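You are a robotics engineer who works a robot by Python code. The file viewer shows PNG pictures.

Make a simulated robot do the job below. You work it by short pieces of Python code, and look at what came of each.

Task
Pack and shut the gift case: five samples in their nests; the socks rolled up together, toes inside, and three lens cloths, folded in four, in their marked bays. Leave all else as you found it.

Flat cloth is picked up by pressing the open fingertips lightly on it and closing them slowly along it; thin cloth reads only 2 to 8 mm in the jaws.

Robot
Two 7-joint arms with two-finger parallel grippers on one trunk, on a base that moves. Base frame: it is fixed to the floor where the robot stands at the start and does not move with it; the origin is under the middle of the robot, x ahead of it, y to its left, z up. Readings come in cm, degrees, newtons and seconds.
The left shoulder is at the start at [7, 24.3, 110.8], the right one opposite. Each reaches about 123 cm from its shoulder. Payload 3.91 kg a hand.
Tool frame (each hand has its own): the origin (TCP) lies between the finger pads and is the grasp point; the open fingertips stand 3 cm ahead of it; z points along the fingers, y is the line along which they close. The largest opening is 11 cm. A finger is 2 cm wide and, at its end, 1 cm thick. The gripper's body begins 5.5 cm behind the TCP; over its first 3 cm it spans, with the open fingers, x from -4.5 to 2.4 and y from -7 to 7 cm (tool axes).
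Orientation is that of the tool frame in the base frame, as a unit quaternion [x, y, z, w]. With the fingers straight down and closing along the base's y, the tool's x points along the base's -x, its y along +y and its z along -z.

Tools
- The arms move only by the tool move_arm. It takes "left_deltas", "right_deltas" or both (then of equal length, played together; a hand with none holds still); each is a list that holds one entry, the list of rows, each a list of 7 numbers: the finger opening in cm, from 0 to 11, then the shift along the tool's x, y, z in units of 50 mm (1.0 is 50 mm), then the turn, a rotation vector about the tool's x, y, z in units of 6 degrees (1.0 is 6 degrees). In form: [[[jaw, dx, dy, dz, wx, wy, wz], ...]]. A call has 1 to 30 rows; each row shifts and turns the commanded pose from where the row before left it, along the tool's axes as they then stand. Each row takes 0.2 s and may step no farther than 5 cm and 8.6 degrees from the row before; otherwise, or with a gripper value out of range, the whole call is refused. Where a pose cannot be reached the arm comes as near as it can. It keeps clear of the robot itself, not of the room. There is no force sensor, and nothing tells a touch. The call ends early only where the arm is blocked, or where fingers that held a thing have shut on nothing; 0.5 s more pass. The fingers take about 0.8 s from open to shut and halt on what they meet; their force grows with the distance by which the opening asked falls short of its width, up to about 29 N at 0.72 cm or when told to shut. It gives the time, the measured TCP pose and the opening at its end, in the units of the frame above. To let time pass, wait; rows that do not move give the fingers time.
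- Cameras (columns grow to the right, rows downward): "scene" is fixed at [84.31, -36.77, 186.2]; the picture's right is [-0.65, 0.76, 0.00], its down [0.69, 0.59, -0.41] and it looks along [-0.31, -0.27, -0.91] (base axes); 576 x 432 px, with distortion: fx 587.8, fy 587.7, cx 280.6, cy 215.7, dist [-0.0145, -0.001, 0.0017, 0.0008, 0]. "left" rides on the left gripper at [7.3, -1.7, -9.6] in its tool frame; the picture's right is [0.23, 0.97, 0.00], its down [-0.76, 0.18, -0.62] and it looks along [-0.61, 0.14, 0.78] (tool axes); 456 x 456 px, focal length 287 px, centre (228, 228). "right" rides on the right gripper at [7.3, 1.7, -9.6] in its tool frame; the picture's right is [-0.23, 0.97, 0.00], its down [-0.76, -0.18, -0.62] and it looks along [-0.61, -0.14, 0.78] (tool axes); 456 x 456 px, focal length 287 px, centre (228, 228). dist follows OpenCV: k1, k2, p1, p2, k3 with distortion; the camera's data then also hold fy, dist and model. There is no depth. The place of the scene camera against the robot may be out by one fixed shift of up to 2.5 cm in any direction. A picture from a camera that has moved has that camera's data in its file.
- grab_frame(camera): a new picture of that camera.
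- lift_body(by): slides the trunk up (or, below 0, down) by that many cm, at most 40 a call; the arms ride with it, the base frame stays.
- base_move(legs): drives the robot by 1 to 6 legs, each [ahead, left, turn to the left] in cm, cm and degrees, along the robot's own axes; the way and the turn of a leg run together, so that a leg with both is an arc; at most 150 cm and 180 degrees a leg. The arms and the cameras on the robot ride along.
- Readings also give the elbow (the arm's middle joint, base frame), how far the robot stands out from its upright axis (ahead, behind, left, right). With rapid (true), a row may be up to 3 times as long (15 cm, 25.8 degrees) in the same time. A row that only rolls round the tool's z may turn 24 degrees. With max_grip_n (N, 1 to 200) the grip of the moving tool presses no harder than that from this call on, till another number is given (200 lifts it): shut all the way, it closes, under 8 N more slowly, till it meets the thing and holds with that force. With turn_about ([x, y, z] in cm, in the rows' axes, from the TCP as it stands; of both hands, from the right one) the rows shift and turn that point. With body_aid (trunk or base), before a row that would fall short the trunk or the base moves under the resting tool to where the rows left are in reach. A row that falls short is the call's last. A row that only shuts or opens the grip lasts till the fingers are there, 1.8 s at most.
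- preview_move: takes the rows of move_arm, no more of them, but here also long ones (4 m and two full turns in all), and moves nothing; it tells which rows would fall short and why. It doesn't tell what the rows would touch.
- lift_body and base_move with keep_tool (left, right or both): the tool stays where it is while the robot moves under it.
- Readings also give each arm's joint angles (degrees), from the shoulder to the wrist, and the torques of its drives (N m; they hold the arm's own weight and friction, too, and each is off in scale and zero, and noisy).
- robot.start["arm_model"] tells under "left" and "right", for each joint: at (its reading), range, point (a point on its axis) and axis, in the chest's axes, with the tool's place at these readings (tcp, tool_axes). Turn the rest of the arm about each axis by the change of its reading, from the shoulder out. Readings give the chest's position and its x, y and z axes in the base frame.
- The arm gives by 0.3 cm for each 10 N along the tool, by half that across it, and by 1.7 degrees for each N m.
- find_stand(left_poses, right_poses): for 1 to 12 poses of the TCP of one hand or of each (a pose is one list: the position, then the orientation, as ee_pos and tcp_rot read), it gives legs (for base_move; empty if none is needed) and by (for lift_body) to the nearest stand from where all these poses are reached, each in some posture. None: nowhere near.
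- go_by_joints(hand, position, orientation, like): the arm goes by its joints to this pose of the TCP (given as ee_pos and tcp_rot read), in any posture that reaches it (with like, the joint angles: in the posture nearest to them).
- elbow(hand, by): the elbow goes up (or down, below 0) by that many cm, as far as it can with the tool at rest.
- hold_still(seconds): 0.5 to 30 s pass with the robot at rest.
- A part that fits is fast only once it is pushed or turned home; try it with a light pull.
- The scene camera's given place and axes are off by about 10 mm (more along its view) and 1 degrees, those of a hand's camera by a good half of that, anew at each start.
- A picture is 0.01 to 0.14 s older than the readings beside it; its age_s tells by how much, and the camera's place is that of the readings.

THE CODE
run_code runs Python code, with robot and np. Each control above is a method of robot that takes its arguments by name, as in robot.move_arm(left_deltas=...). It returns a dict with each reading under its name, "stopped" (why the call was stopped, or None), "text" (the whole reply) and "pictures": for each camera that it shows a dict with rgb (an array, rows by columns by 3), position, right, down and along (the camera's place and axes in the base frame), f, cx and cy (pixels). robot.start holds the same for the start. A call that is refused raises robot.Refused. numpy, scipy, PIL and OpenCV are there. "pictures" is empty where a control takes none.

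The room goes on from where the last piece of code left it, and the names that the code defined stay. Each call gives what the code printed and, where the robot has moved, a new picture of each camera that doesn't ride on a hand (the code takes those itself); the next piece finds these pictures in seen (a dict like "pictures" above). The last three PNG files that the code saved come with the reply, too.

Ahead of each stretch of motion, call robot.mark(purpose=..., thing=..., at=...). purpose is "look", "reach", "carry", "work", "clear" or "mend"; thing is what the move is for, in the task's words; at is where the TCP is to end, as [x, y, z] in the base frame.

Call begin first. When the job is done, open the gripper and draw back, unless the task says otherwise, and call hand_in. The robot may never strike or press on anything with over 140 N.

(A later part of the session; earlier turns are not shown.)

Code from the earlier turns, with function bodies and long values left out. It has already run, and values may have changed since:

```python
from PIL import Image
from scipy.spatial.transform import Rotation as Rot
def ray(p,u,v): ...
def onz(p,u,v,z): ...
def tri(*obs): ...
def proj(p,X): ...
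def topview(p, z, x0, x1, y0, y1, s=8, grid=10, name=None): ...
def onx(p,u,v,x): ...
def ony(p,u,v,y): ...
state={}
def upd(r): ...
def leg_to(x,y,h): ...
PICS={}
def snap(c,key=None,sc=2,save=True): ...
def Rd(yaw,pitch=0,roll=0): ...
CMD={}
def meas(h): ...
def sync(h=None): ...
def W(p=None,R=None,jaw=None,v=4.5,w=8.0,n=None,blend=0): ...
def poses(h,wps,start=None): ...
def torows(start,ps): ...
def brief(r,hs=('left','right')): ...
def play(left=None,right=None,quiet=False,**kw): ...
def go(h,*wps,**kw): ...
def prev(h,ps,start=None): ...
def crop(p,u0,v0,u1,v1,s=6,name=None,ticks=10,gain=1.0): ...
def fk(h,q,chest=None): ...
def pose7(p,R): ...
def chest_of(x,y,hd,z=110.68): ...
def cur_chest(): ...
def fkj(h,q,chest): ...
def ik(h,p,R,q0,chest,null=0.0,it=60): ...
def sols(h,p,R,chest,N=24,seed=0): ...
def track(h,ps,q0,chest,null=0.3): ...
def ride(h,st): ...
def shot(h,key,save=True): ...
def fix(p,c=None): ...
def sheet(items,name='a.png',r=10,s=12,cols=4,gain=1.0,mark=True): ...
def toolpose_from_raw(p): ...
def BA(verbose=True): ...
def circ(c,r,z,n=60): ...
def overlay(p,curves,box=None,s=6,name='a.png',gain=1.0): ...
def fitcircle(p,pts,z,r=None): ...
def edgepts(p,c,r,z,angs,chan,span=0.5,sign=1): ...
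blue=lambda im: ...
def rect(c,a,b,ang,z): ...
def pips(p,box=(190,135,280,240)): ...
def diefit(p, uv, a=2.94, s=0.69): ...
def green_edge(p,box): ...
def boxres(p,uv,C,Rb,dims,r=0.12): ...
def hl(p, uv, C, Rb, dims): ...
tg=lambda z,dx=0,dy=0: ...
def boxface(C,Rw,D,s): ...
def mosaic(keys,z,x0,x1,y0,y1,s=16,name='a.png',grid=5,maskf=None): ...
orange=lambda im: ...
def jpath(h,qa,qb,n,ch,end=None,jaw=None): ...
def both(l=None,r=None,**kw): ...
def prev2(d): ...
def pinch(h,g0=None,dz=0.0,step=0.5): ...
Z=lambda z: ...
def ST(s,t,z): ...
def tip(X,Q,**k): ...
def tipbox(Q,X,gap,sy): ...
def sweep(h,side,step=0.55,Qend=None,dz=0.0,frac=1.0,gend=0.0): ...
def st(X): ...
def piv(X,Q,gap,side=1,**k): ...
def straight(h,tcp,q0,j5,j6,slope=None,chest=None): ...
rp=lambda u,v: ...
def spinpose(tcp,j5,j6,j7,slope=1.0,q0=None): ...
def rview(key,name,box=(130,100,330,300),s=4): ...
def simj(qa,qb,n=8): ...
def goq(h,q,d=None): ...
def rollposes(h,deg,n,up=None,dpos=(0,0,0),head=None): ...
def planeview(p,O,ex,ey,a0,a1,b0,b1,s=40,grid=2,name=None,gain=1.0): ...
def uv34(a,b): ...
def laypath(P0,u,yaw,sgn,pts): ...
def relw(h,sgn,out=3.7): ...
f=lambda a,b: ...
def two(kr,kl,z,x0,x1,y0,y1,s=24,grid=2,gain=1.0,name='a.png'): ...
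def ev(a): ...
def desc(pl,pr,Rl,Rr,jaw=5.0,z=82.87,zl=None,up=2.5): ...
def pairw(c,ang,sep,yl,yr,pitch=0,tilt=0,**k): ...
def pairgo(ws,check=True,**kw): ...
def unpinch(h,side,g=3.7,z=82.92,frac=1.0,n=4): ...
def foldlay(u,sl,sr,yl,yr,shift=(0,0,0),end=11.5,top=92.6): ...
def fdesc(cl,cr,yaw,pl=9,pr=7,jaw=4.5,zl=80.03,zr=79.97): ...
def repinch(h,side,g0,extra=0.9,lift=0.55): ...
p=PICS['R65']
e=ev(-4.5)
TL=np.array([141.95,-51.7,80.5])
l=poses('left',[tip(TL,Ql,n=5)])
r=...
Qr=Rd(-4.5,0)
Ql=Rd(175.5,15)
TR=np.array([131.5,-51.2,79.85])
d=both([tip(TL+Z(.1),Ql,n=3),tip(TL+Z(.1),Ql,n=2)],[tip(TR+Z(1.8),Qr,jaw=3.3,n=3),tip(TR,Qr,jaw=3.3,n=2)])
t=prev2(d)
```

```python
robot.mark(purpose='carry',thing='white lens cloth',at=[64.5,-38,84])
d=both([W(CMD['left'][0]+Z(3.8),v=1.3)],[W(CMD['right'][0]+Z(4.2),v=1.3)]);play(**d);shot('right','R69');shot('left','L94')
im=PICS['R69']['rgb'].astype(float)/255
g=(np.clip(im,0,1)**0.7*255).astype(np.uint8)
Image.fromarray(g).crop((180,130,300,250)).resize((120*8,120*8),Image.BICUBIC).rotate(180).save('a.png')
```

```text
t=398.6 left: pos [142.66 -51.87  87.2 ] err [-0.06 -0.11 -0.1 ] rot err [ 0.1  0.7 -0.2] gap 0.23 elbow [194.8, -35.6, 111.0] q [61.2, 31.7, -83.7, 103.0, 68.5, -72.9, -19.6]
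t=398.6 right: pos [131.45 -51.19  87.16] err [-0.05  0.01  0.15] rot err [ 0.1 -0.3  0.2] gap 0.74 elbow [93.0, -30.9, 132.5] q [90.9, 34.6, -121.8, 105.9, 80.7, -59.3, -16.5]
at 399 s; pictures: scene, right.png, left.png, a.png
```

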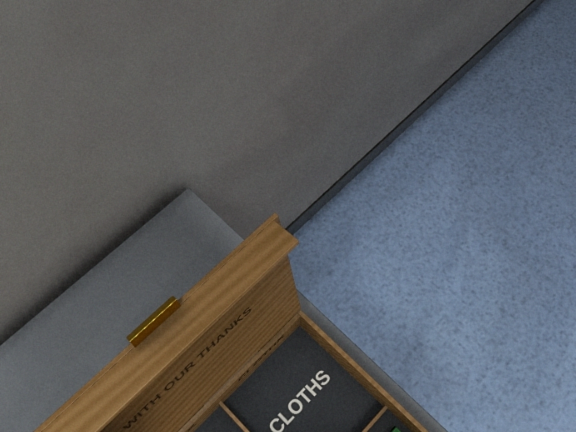

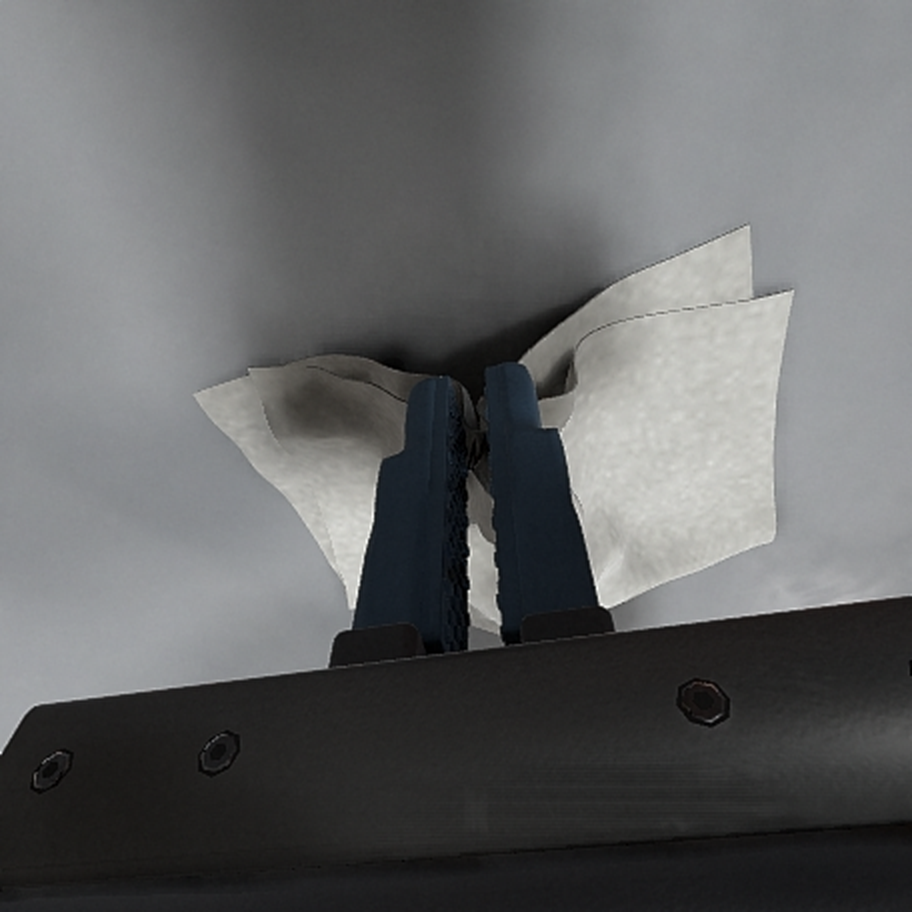

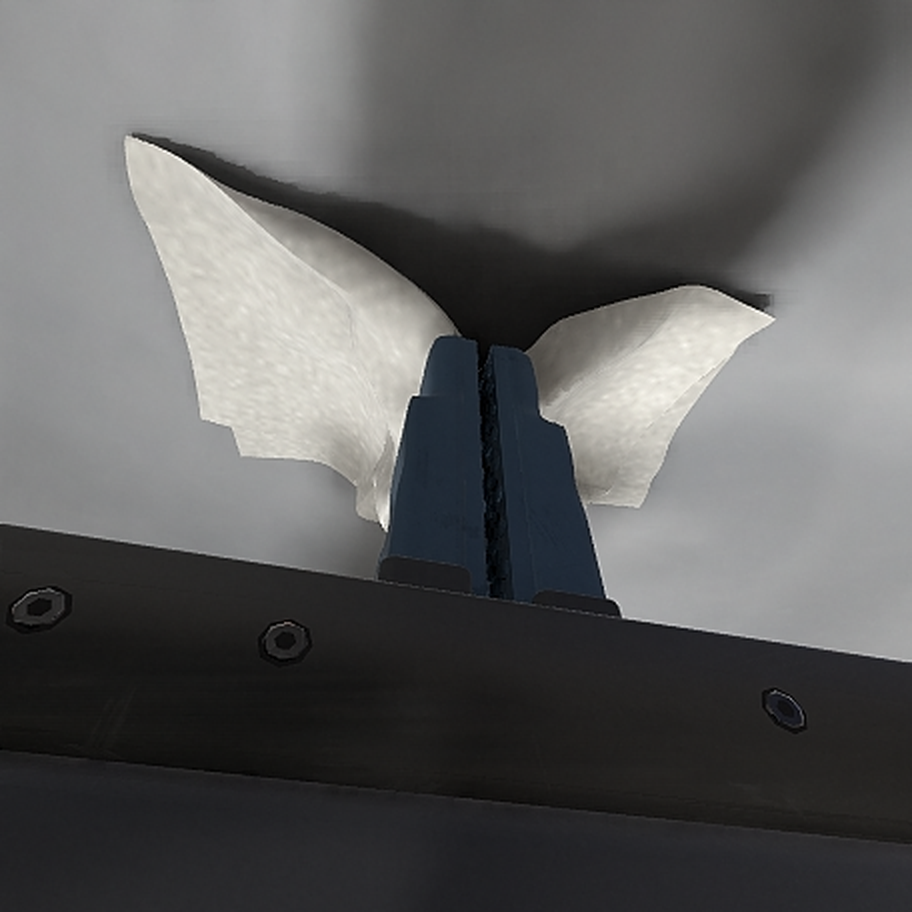

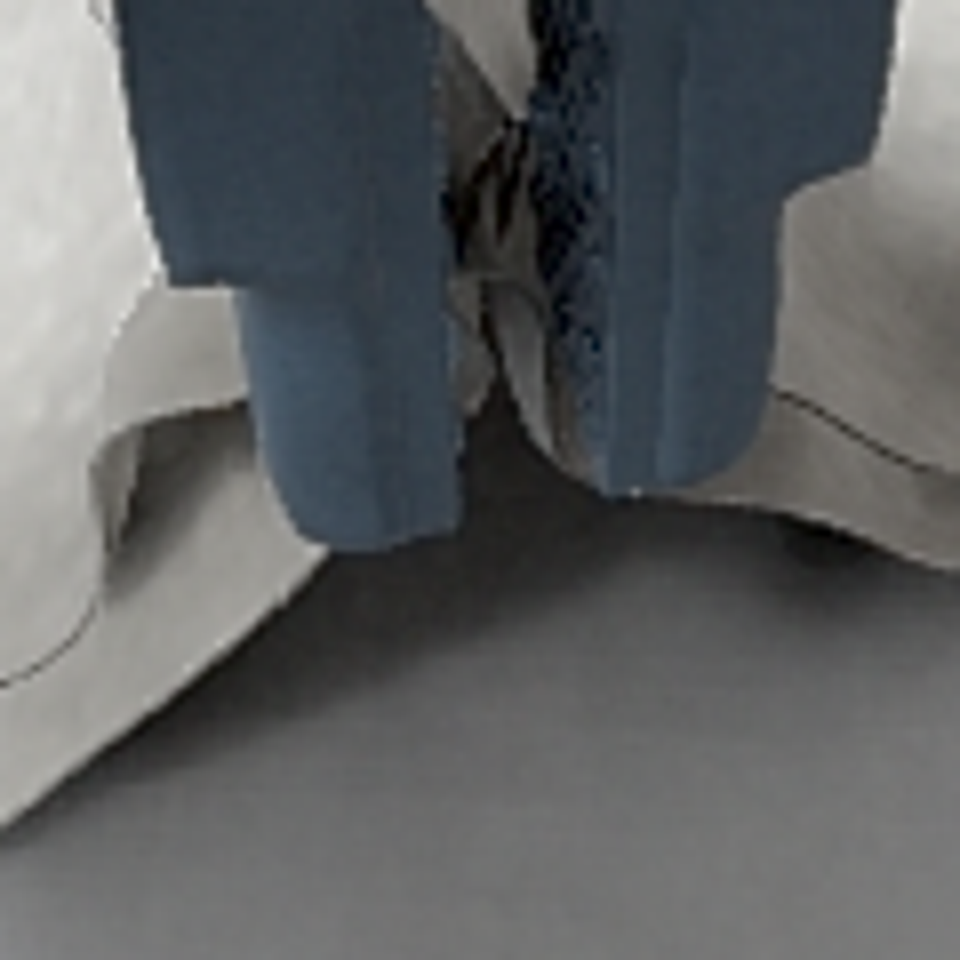

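```python
d=both([W(CMD['left'][0]+Z(9.3),v=2.0)],[W(CMD['right'][0]+Z(8.8),v=2.0)]);play(**d);shot('right','R70');shot('left','L95')
```

```text
t=400.2 left: pos [142.56 -51.86  96.5 ] err [-0.16 -0.1  -0.1 ] rot err [ 0.1  0.7 -0.2] gap 0.23 elbow [195.5, -37.1, 114.9] q [66.0, 32.6, -80.5, 107.5, 73.4, -78.5, -16.9]
t=400.2 right: pos [131.36 -51.24  95.92] err [-0.14 -0.04  0.11] rot err [ 0.1 -0.3  0.2] gap 0.74 elbow [91.3, -29.5, 137.6] q [97.3, 36.9, -119.7, 110.3, 86.0, -63.7, -17.4]
at 401 s; pictures: scene, right.png, left.png
```

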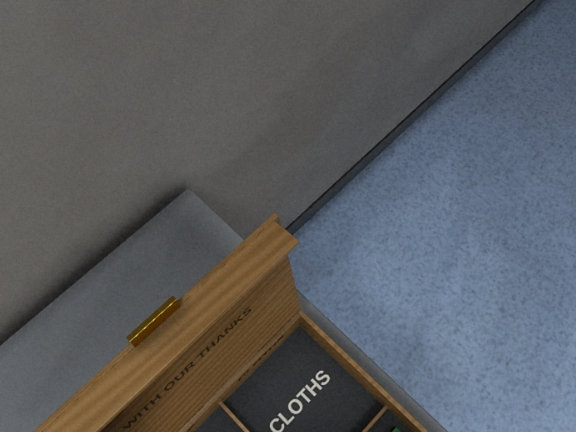

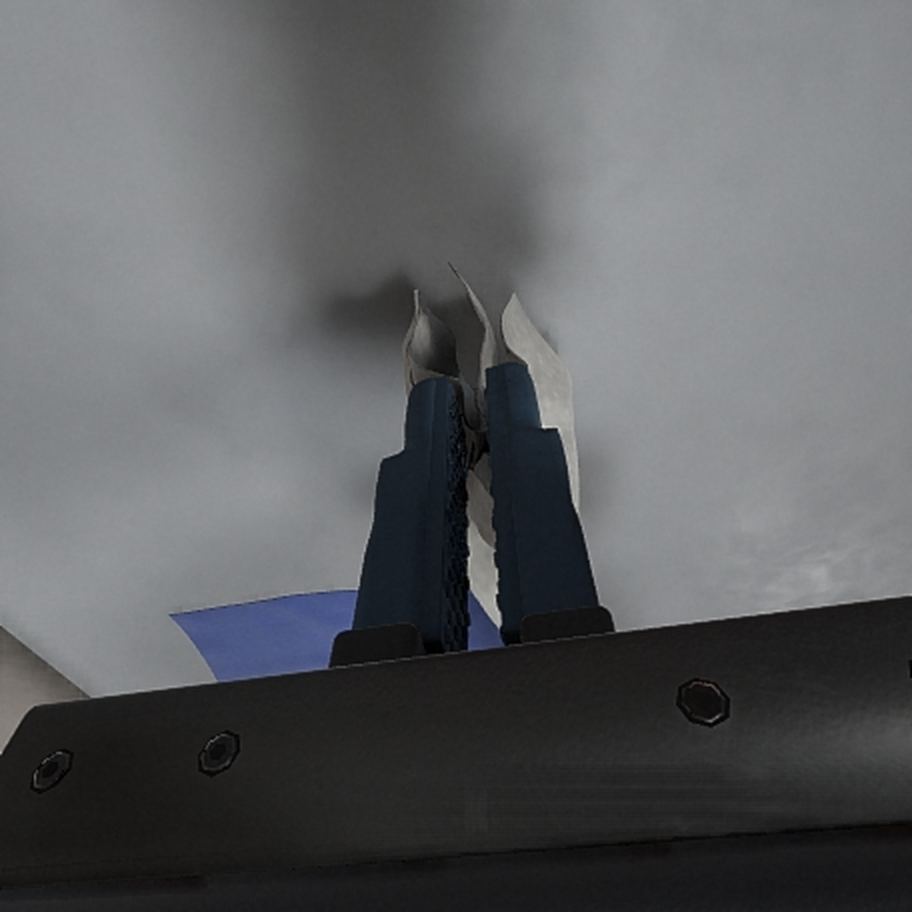

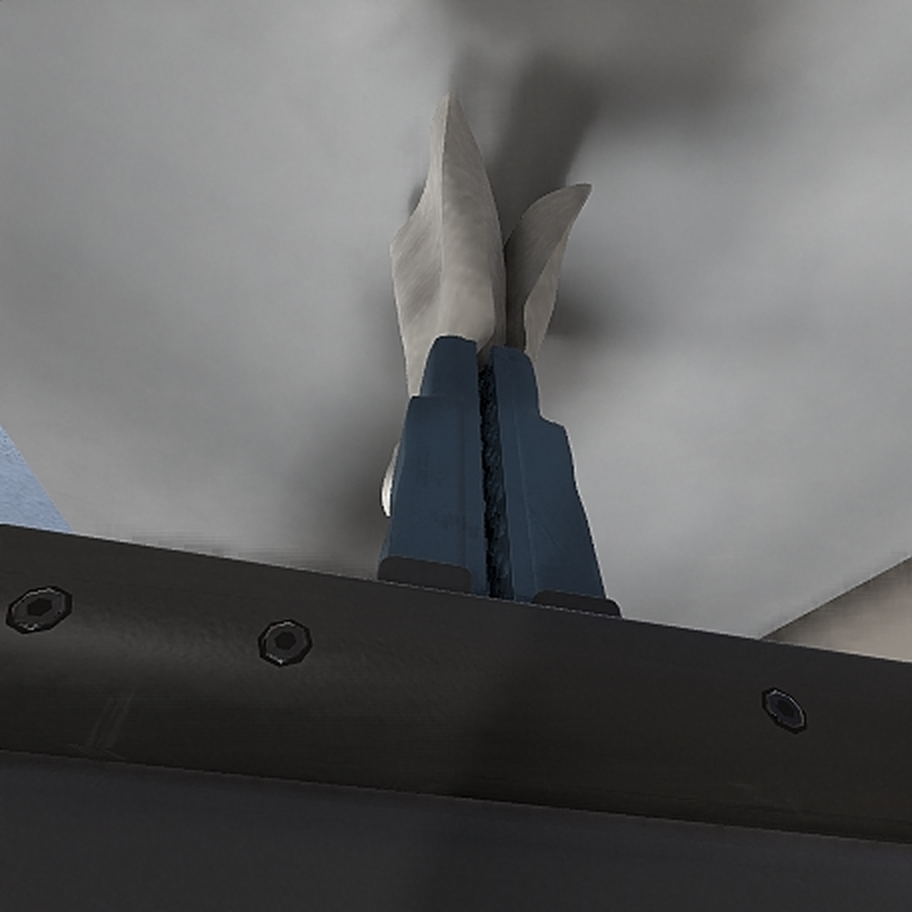

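```python
for z in (82,83,84):
    print(z,[onz(PICS['R70'],a/2,b/2,z)[:2].round(1).tolist() for a,b in ((416,290),(449,263),(514,293))],[onz(PICS['L95'],a/2,b/2,z)[:2].round(1).tolist() for a,b in ((450,92),(590,185))])
def RR(yaw,pitch,lean):
    """pitch outward first, then lean the body toward the table front by 'lean'"""
    return Rot.from_rotvec(ev(-3.4)*np.radians(-lean))*Rd(yaw,pitch)
print(RR(-3.4,0,25).apply([0,0,1]))
qL=np.array(state['left_joint angles']);qR=np.array(state['right_joint angles'])
for bx,by in ((85,20),(95,20),(105,20),(110,18)):
    c_=chest_of(bx,by,-95,133.6);o=[]
    for y,z,ln in ((-49,93,22),(-37.5,81.8,30)):
        for h,x,Q,q0 in (('left',75,RR(176.6,10,ln),qL),('right',64.5,RR(-3.4,5,ln),qR)):
            q,n,pts=ik(h,np.array([x,y,z])-Q.apply([0,0,3]),Q,q0,c_,null=0.3);o.append((h[0],round(n,2),q.round().astype(int).tolist(),pts[3].round().astype(int).tolist()))
    print(bx,by);[print('   ',a) for a in o]
```

```text
82 [[132.4, -53.9], [131.7, -52.2], [133.8, -50.0]] [[143.8, -50.0], [141.5, -55.8]]
83 [[132.0, -53.7], [131.4, -52.1], [133.3, -50.0]] [[144.1, -50.1], [142.0, -55.5]]
84 [[131.6, -53.5], [131.0, -52.0], [132.9, -50.0]] [[144.5, -50.1], [142.5, -55.3]]
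[-0.02506396 -0.42187438 -0.90630779]
85 20
    ('l', np.float64(0.0), [68, 31, -88, 114, 47, -77, -5], [129, -36, 115])
    ('r', np.float64(0.0), [67, 48, -87, 119, 50, -73, -18], [19, -17, 119])
    ('l', np.float64(0.0), [47, 31, -86, 121, 19, -82, -1], [130, -27, 101])
    ('r', np.float64(0.0), [46, 52, -84, 127, 22, -72, -10], [17, -8, 109])
95 20
    ('l', np.float64(0.0), [70, 20, -91, 107, 48, -78, -1], [129, -39, 116])
    ('r', np.float64(0.0), [64, 57, -83, 118, 54, -68, -27], [24, -10, 120])
    ('l', np.float64(0.0), [51, 20, -90, 113, 21, -84, 3], [129, -31, 101])
    ('r', np.float64(0.0), [44, 62, -81, 127, 26, -62, -16], [22, -1, 114])
105 20
    ('l', np.float64(0.0), [71, 10, -92, 97, 49, -78, 1], [129, -41, 116])
    ('r', np.float64(0.0), [62, 65, -80, 116, 58, -63, -37], [30, -4, 122])
    ('l', np.float64(0.0), [54, 9, -92, 104, 23, -85, 5], [129, -33, 102])
    ('r', np.float64(0.0), [43, 71, -80, 124, 31, -52, -23], [29, 5, 119])
110 18
    ('l', np.float64(0.0), [72, 4, -93, 94, 49, -78, 3], [129, -42, 117])
    ('r', np.float64(0.0), [61, 71, -80, 116, 61, -60, -42], [34, -2, 124])
    ('l', np.float64(0.0), [54, 3, -93, 100, 23, -86, 7], [129, -35, 102])
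    ('r', np.float64(0.0), [42, 77, -79, 124, 32, -46, -25], [32, 6, 122])
at 401 s; pictures: none, as the robot has not moved
```

```python
def fpair(cx,y,z,lean,sep=10.5,dzl=0.5,pl=15,pr=1,yaw=-3.4,**k):
    e=ev(yaw);c=np.array([cx,y,z])
    return tip(c+e*sep/2+Z(dzl),RR(yaw+180,pl,lean),**k),tip(c-e*sep/2,RR(yaw,pr,lean),**k)
r=pairgo([fpair(131,-48,99,8,v=3.0,blend=4),fpair(114.2,-45,101,18,v=3.0)])
if r and not r['stopped']:
    r=upd(robot.base_move(legs=[leg_to(104.9,20.1,-95)]));sync();print(r['stopped'],state['robot x, y, heading'],meas('left')[0],meas('right')[0],state['left_finger_gap'],state['right_finger_gap'])
    shot('right','R71');shot('left','L96')
```

```text
t=405.7 left: pos [119.8  -44.55 103.95] err [-0.47 -0.09 -0.31] rot err [0.2 0.5 0. ] gap 0.23 elbow [175.1, -43.0, 117.2] q [71.8, 10.5, -84.6, 107.0, 54.0, -83.9, 3.6]
t=405.7 right: pos [108.72 -43.6  103.84] err [-0.24  0.16 -0.01] rot err [ 0.2 -0.3  0.2] gap 0.76 elbow [73.8, -4.6, 137.3] q [104.4, 69.4, -120.6, 127.2, 66.9, -62.8, -28.0]
None [104.79, 19.77, -94.8] [ 75.28 -42.58 104.05] [ 64.18 -41.77 103.97] 0.23 0.76
at 410 s; pictures: scene, right.png, left.png
```

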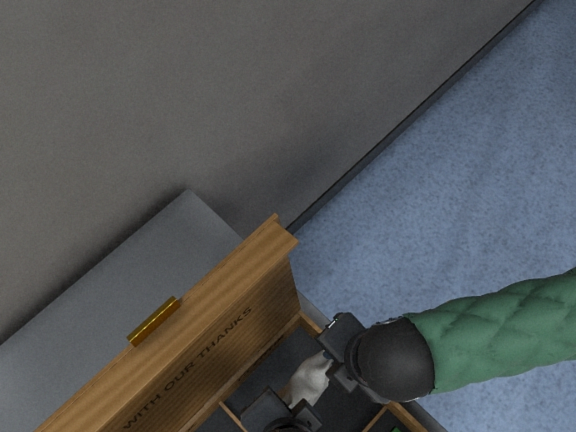

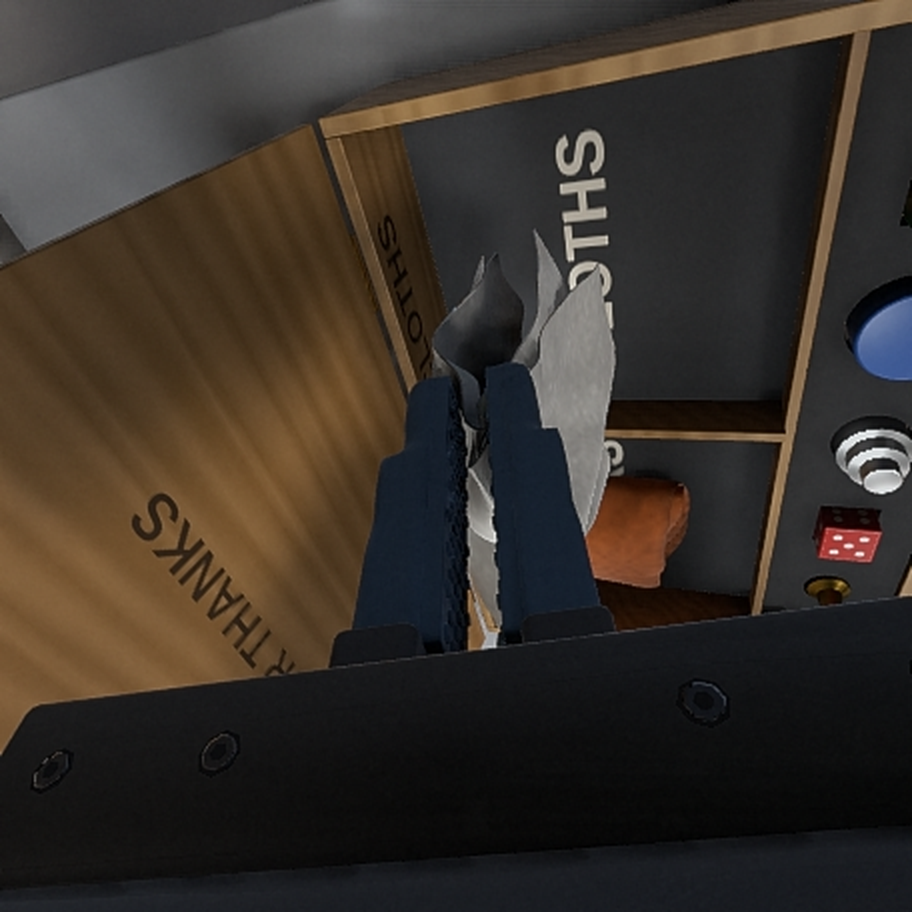

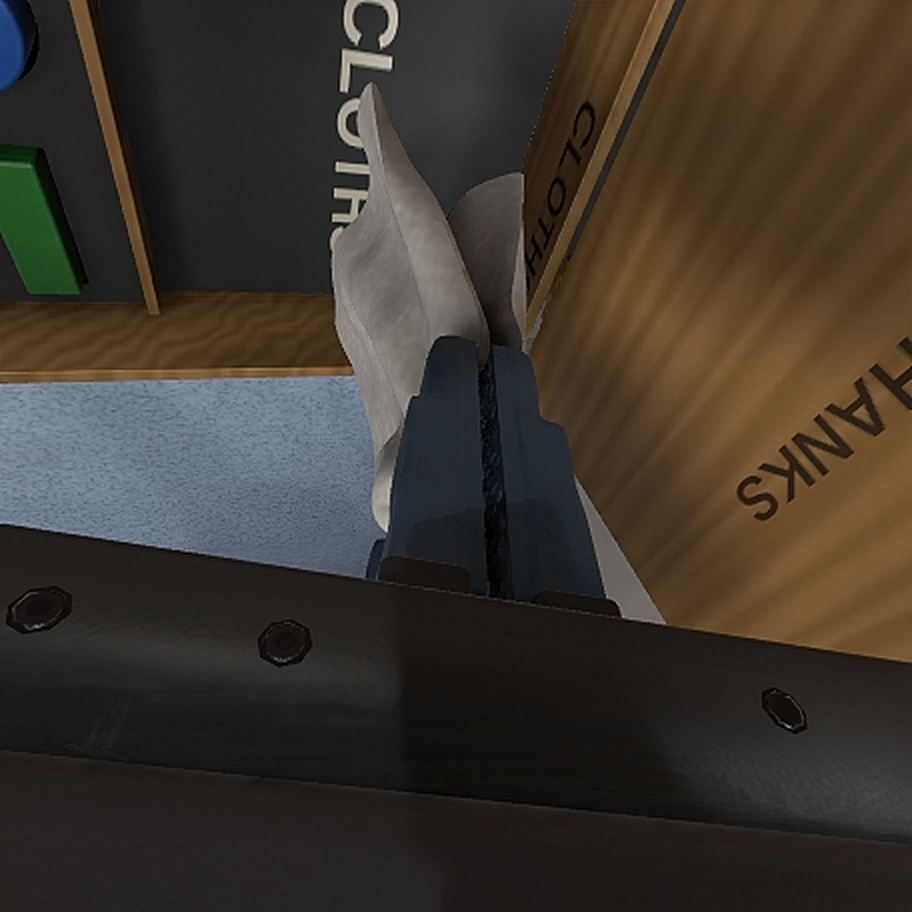

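```python
ws=[fpair(69.0,-47.7,92.6,20,v=3.0,blend=1.0),fpair(69.15,-44.8,89.5,21,v=1.8,blend=2),fpair(69.4,-40.2,84.6,22,v=2.0,blend=2),fpair(69.6,-37.2,82.0,22,dzl=0.2,v=1.6)]
r=pairgo(ws);shot('right','R72');shot('left','L97')
```

```text
t=413.6 left: pos [ 75.64 -36.56  84.87] err [-0.04 -0.09 -0.02] rot err [-0.1  0.1  0.1] gap 0.23 elbow [130.9, -35.8, 106.6] q [60.0, 10.7, -95.8, 105.2, 33.9, -75.7, 8.7]
t=413.6 right: pos [ 64.14 -35.73  84.73] err [-0.23  0.03 -0.05] rot err [ 0.1 -0.3 -0.1] gap 0.76 elbow [29.1, -3.6, 128.7] q [82.0, 68.3, -121.5, 125.0, 37.5, -52.4, -12.8]
at 414 s; pictures: scene, right.png, left.png
```

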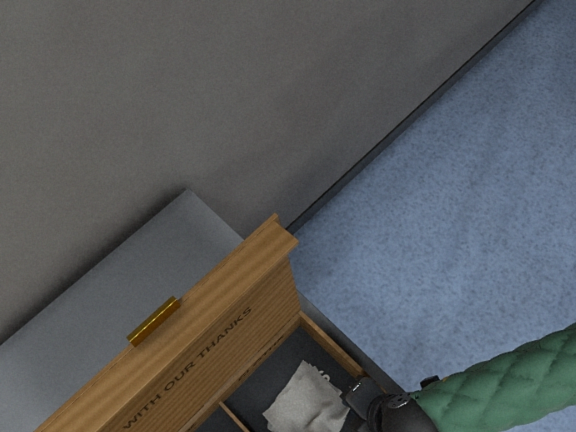

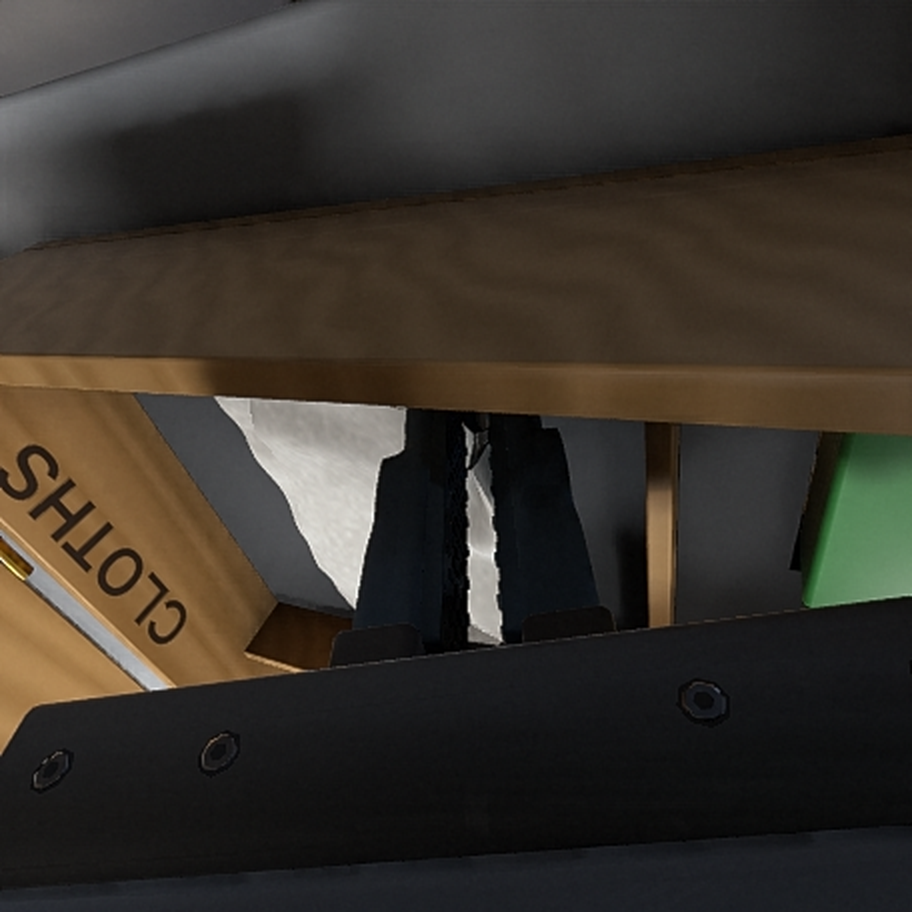

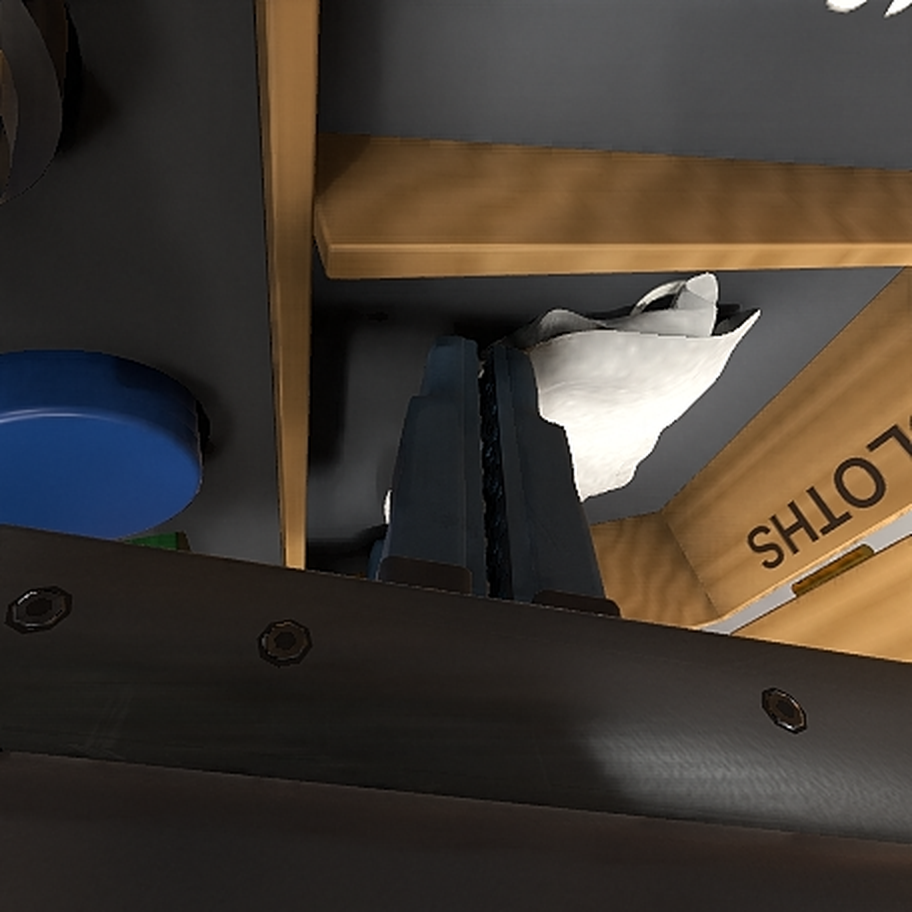

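```python
def relbay(h,out):
    p,q,j=CMD[h];y=q.apply([0,1,0]);y=-y if y[1]>0 else y   # toward the trailing finger
    e=ev(-3.4)*out
    return [W(p+y*0.4,jaw=1.6,n=1),W(p+y*0.9,jaw=2.6,n=1),W(p+y*0.9+e+Z(0.5),n=2,blend=.5),W(p+e*1.2+Z(5),n=2,blend=2)]
l=relbay('left',2.0)+[W([81,-39,99],Rd(176.6,5),jaw=4.5,n=4)]
r=relbay('right',-1.2)+[W([61,-38,99],Rd(-3.4,0),jaw=4.5,n=4)]
d=both(l,r);t=prev2(d);print(t)
if 'short' not in t:
    robot.mark(purpose='clear',thing='white lens cloth',at=[61,-38,99])
    play(**d);shot('right','R73');shot('left','L98')
    p=robot.grab_frame(camera='scene')['pictures']['scene'];crop(p,220,310,400,432,5,'a.png',ticks=0,gain=1.5)
```

```text
every row is in reach
t=416.8 left: pos [ 80.97 -39.04  98.9 ] err [-0.03 -0.04 -0.1 ] rot err [-0.3 -0.  -0.1] gap 4.53 elbow [133.0, -39.3, 114.1] q [68.1, 13.3, -84.1, 106.5, 68.8, -91.3, 2.1]
t=416.8 right: pos [ 60.8  -37.99  98.9 ] err [-0.2   0.01 -0.1 ] rot err [ 0.2 -0.   0. ] gap 4.46 elbow [28.6, -2.7, 135.0] q [97.9, 70.0, -117.6, 122.1, 80.6, -71.3, -38.1]
at 417 s; pictures: scene, right.png, left.png, a.png
```

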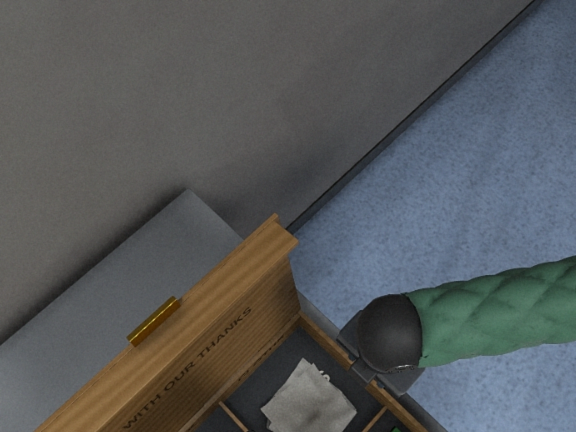

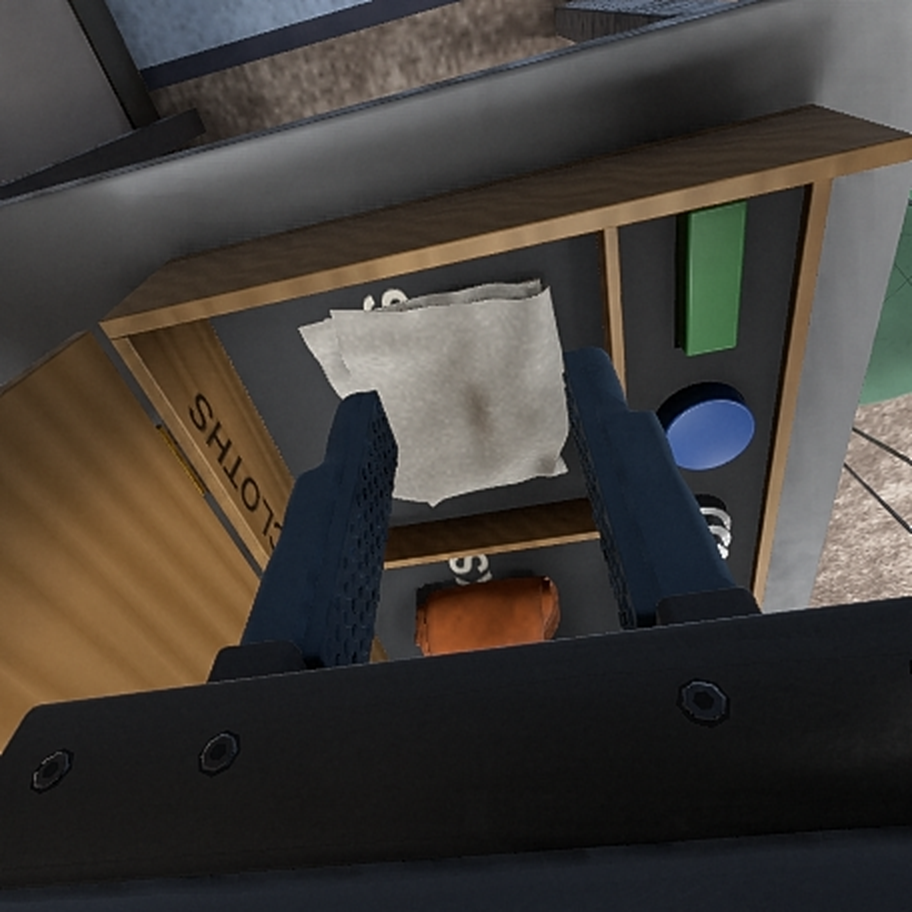

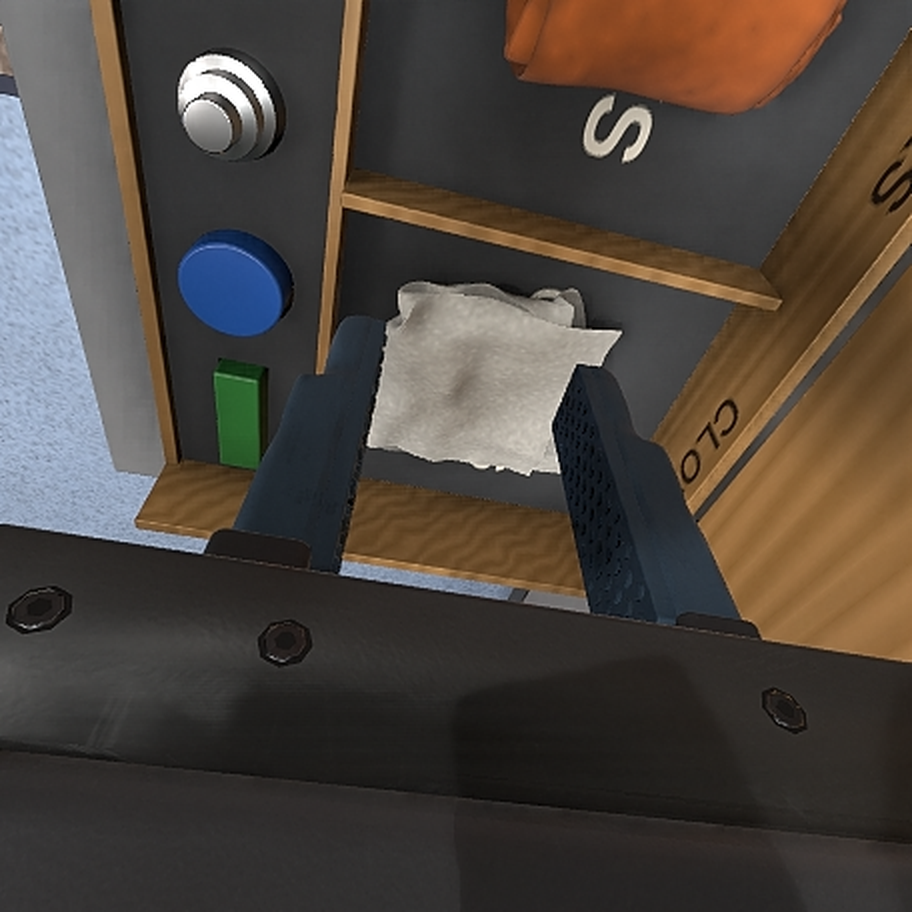

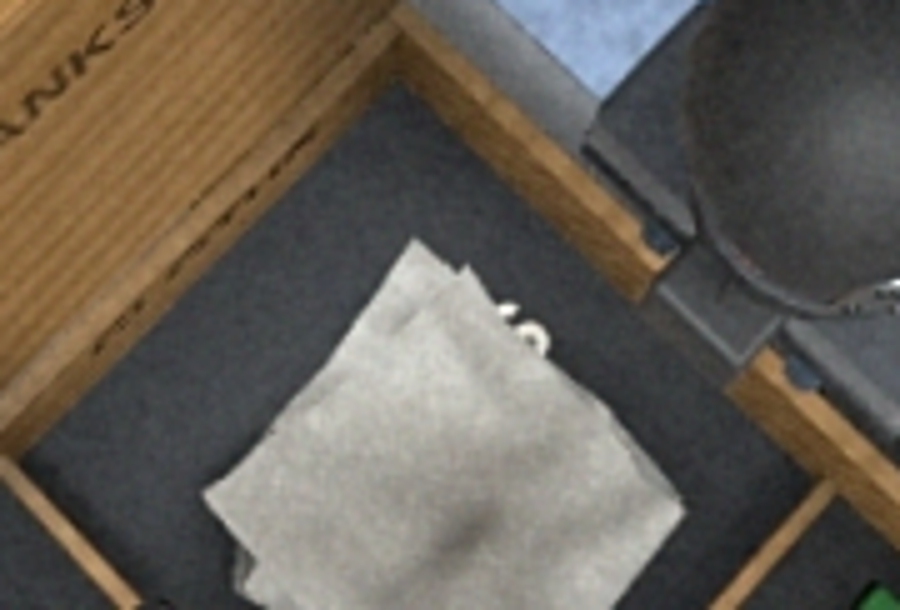

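```python
two('R73','L98',81.3,60,80,-52,-33,s=28,grid=1,gain=1.3)
crop(PICS['L98'],185,130,325,200,8,None,ticks=0,gain=1.4).rotate(180).save('b.png')
crop(PICS['L97'],235,125,390,215,7,None,ticks=0,gain=1.0).rotate(180).save('c.png')
```

```text
at 417 s; pictures: a.png, b.png, c.png
```

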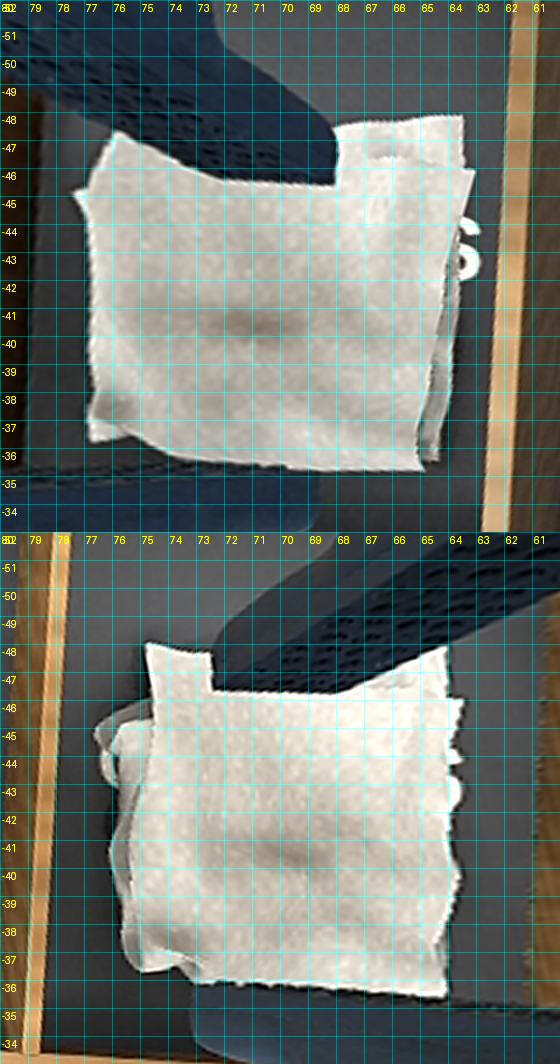

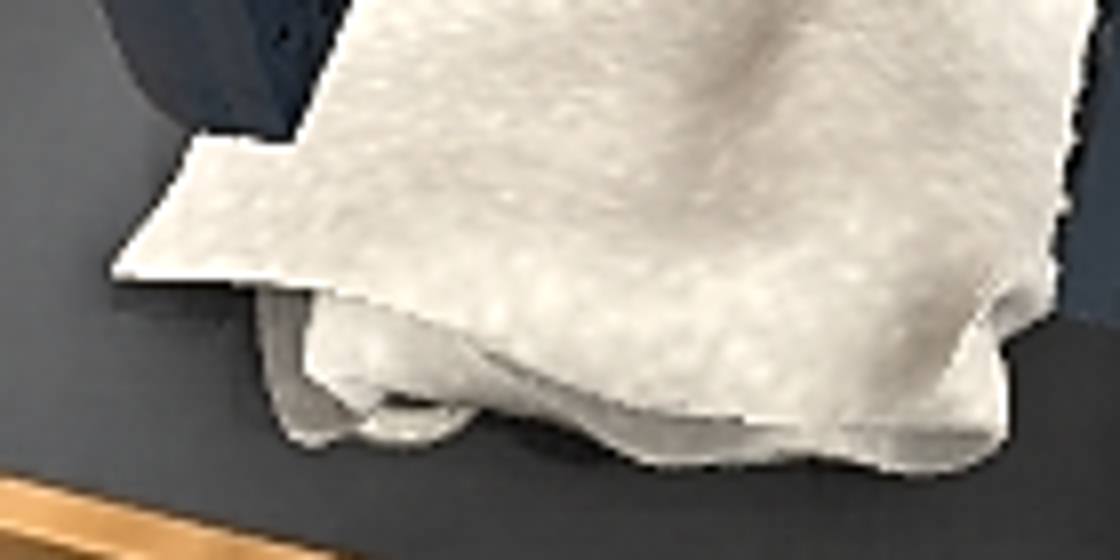

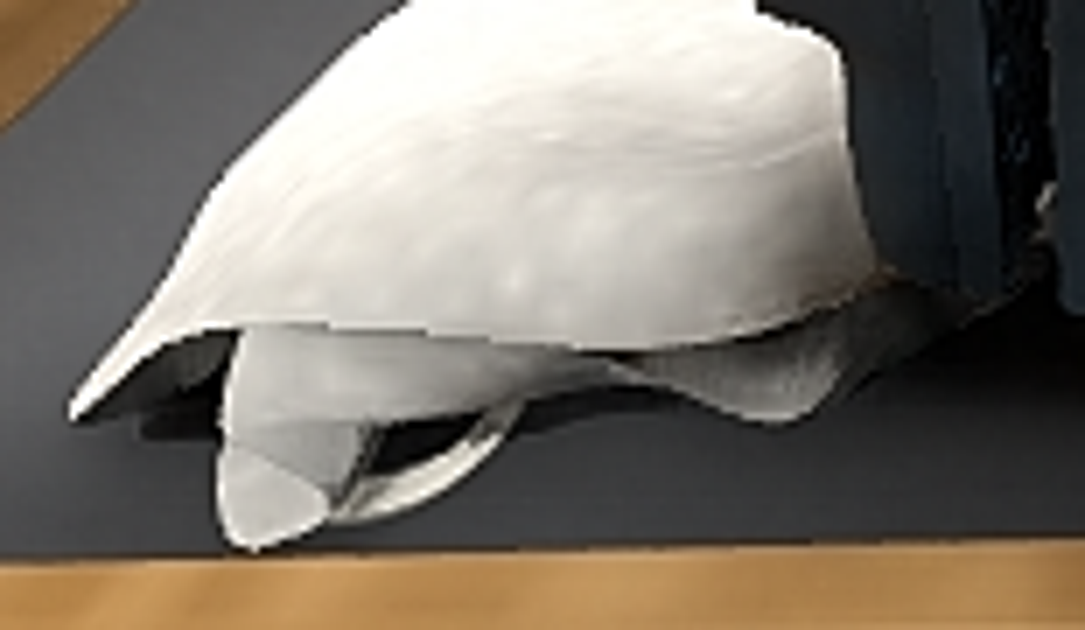

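```python
crop(PICS['R73'],140,130,290,210,8,None,ticks=0,gain=1.5).rotate(180).save('a.png')
crop(PICS['R72'],100,190,215,310,8,None,ticks=0,gain=1.0).rotate(180).save('b.png')
crop(PICS['R71'],200,100,320,280,6,None,ticks=0,gain=1.5).rotate(180).save('c.png')
```

```text
at 417 s; pictures: a.png, b.png, c.png
```

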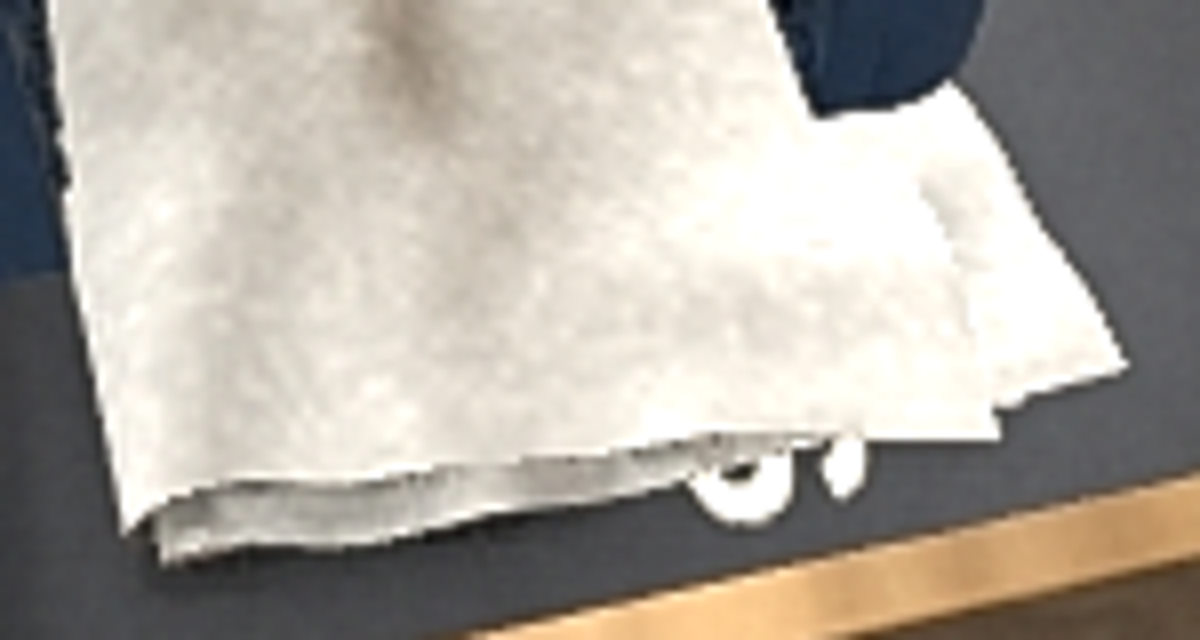

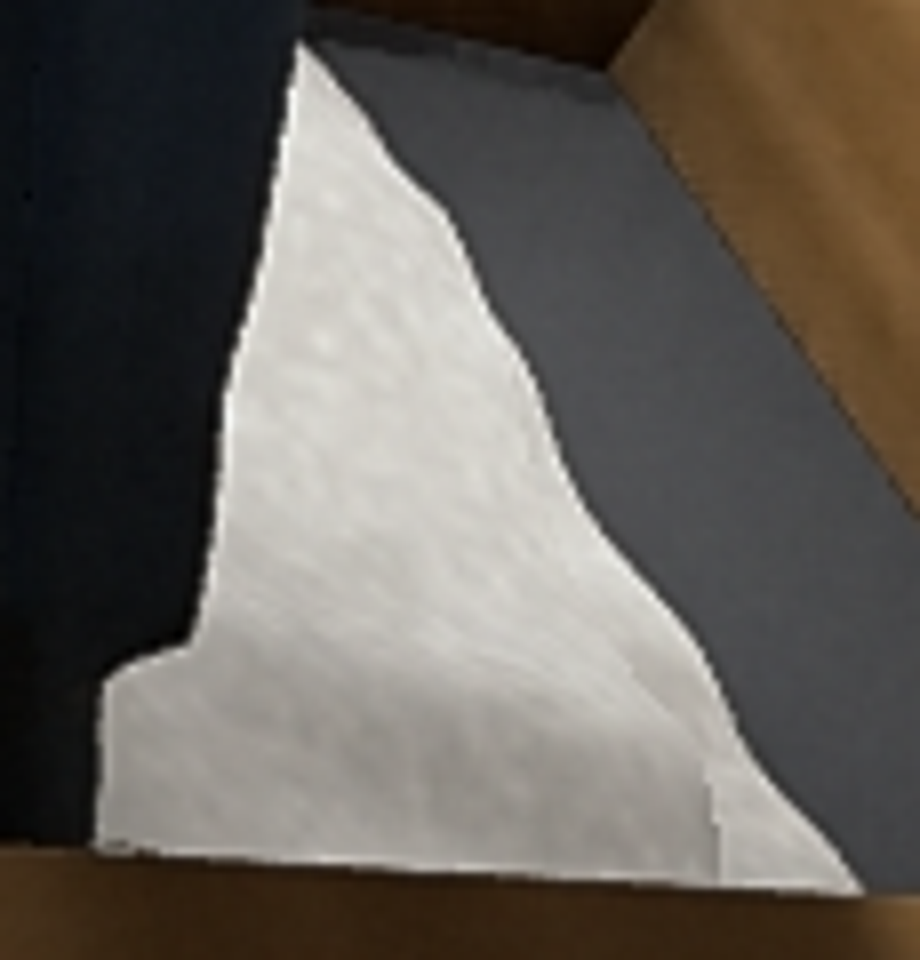

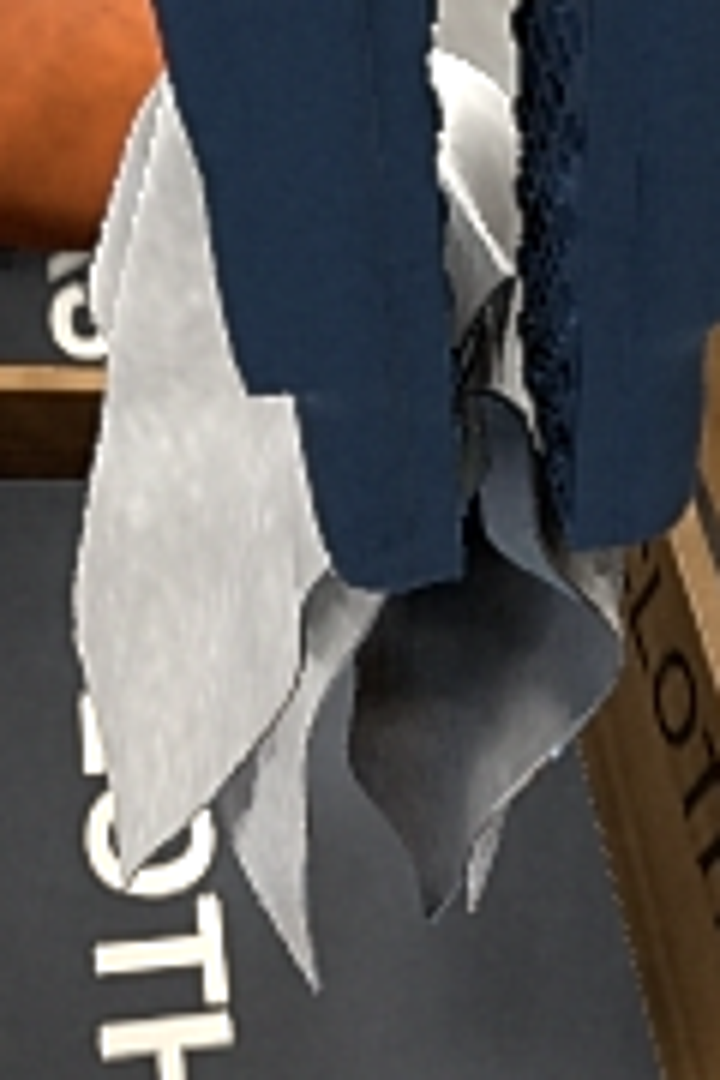

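```python
robot.mark(purpose='reach',thing='blue lens cloth',at=[166.4,-59.1,83])
r=upd(robot.base_move(legs=[leg_to(152,15.5,-95)]));sync();print(r['stopped'],state['robot x, y, heading'],meas('left')[0],meas('right')[0])
Rq=Rd(-97.8)
d=both([W([152,-66,101],Rd(-145),blend=10),W([164.0,-76,98],Rq,jaw=4.5)],[W([137,-47,101],Rd(-55),blend=10),W([166.8,-56,98],Rq,jaw=4.5)])
t=prev2(d);print(t,len(d['left']))
if 'short' not in t:
    play(**d);shot('right','R74');shot('left','L99');two('R74','L99',80.1,146,184,-88,-50,s=15,grid=2)
```

```text
None [151.59, 15.54, -95.1] [127.22 -43.01  98.85] [107.04 -41.79  98.79]
every row is in reach 15
t=423.9 left: pos [164.37 -76.1   97.88] err [ 0.37 -0.1  -0.12] rot err [0.3 0.1 0.1] gap 4.53 elbow [199.5, -39.2, 117.3] q [68.0, 35.2, -71.9, 82.0, 71.4, -91.7, 40.9]
t=423.9 right: pos [167.21 -56.12  97.73] err [ 0.41 -0.12 -0.27] rot err [ 0.1 -0.2  0.1] gap 4.46 elbow [120.0, -42.8, 130.1] q [87.3, 5.9, -103.9, 90.6, 86.2, -75.8, 88.3]
at 424 s; pictures: scene, right.png, left.png, a.png
```

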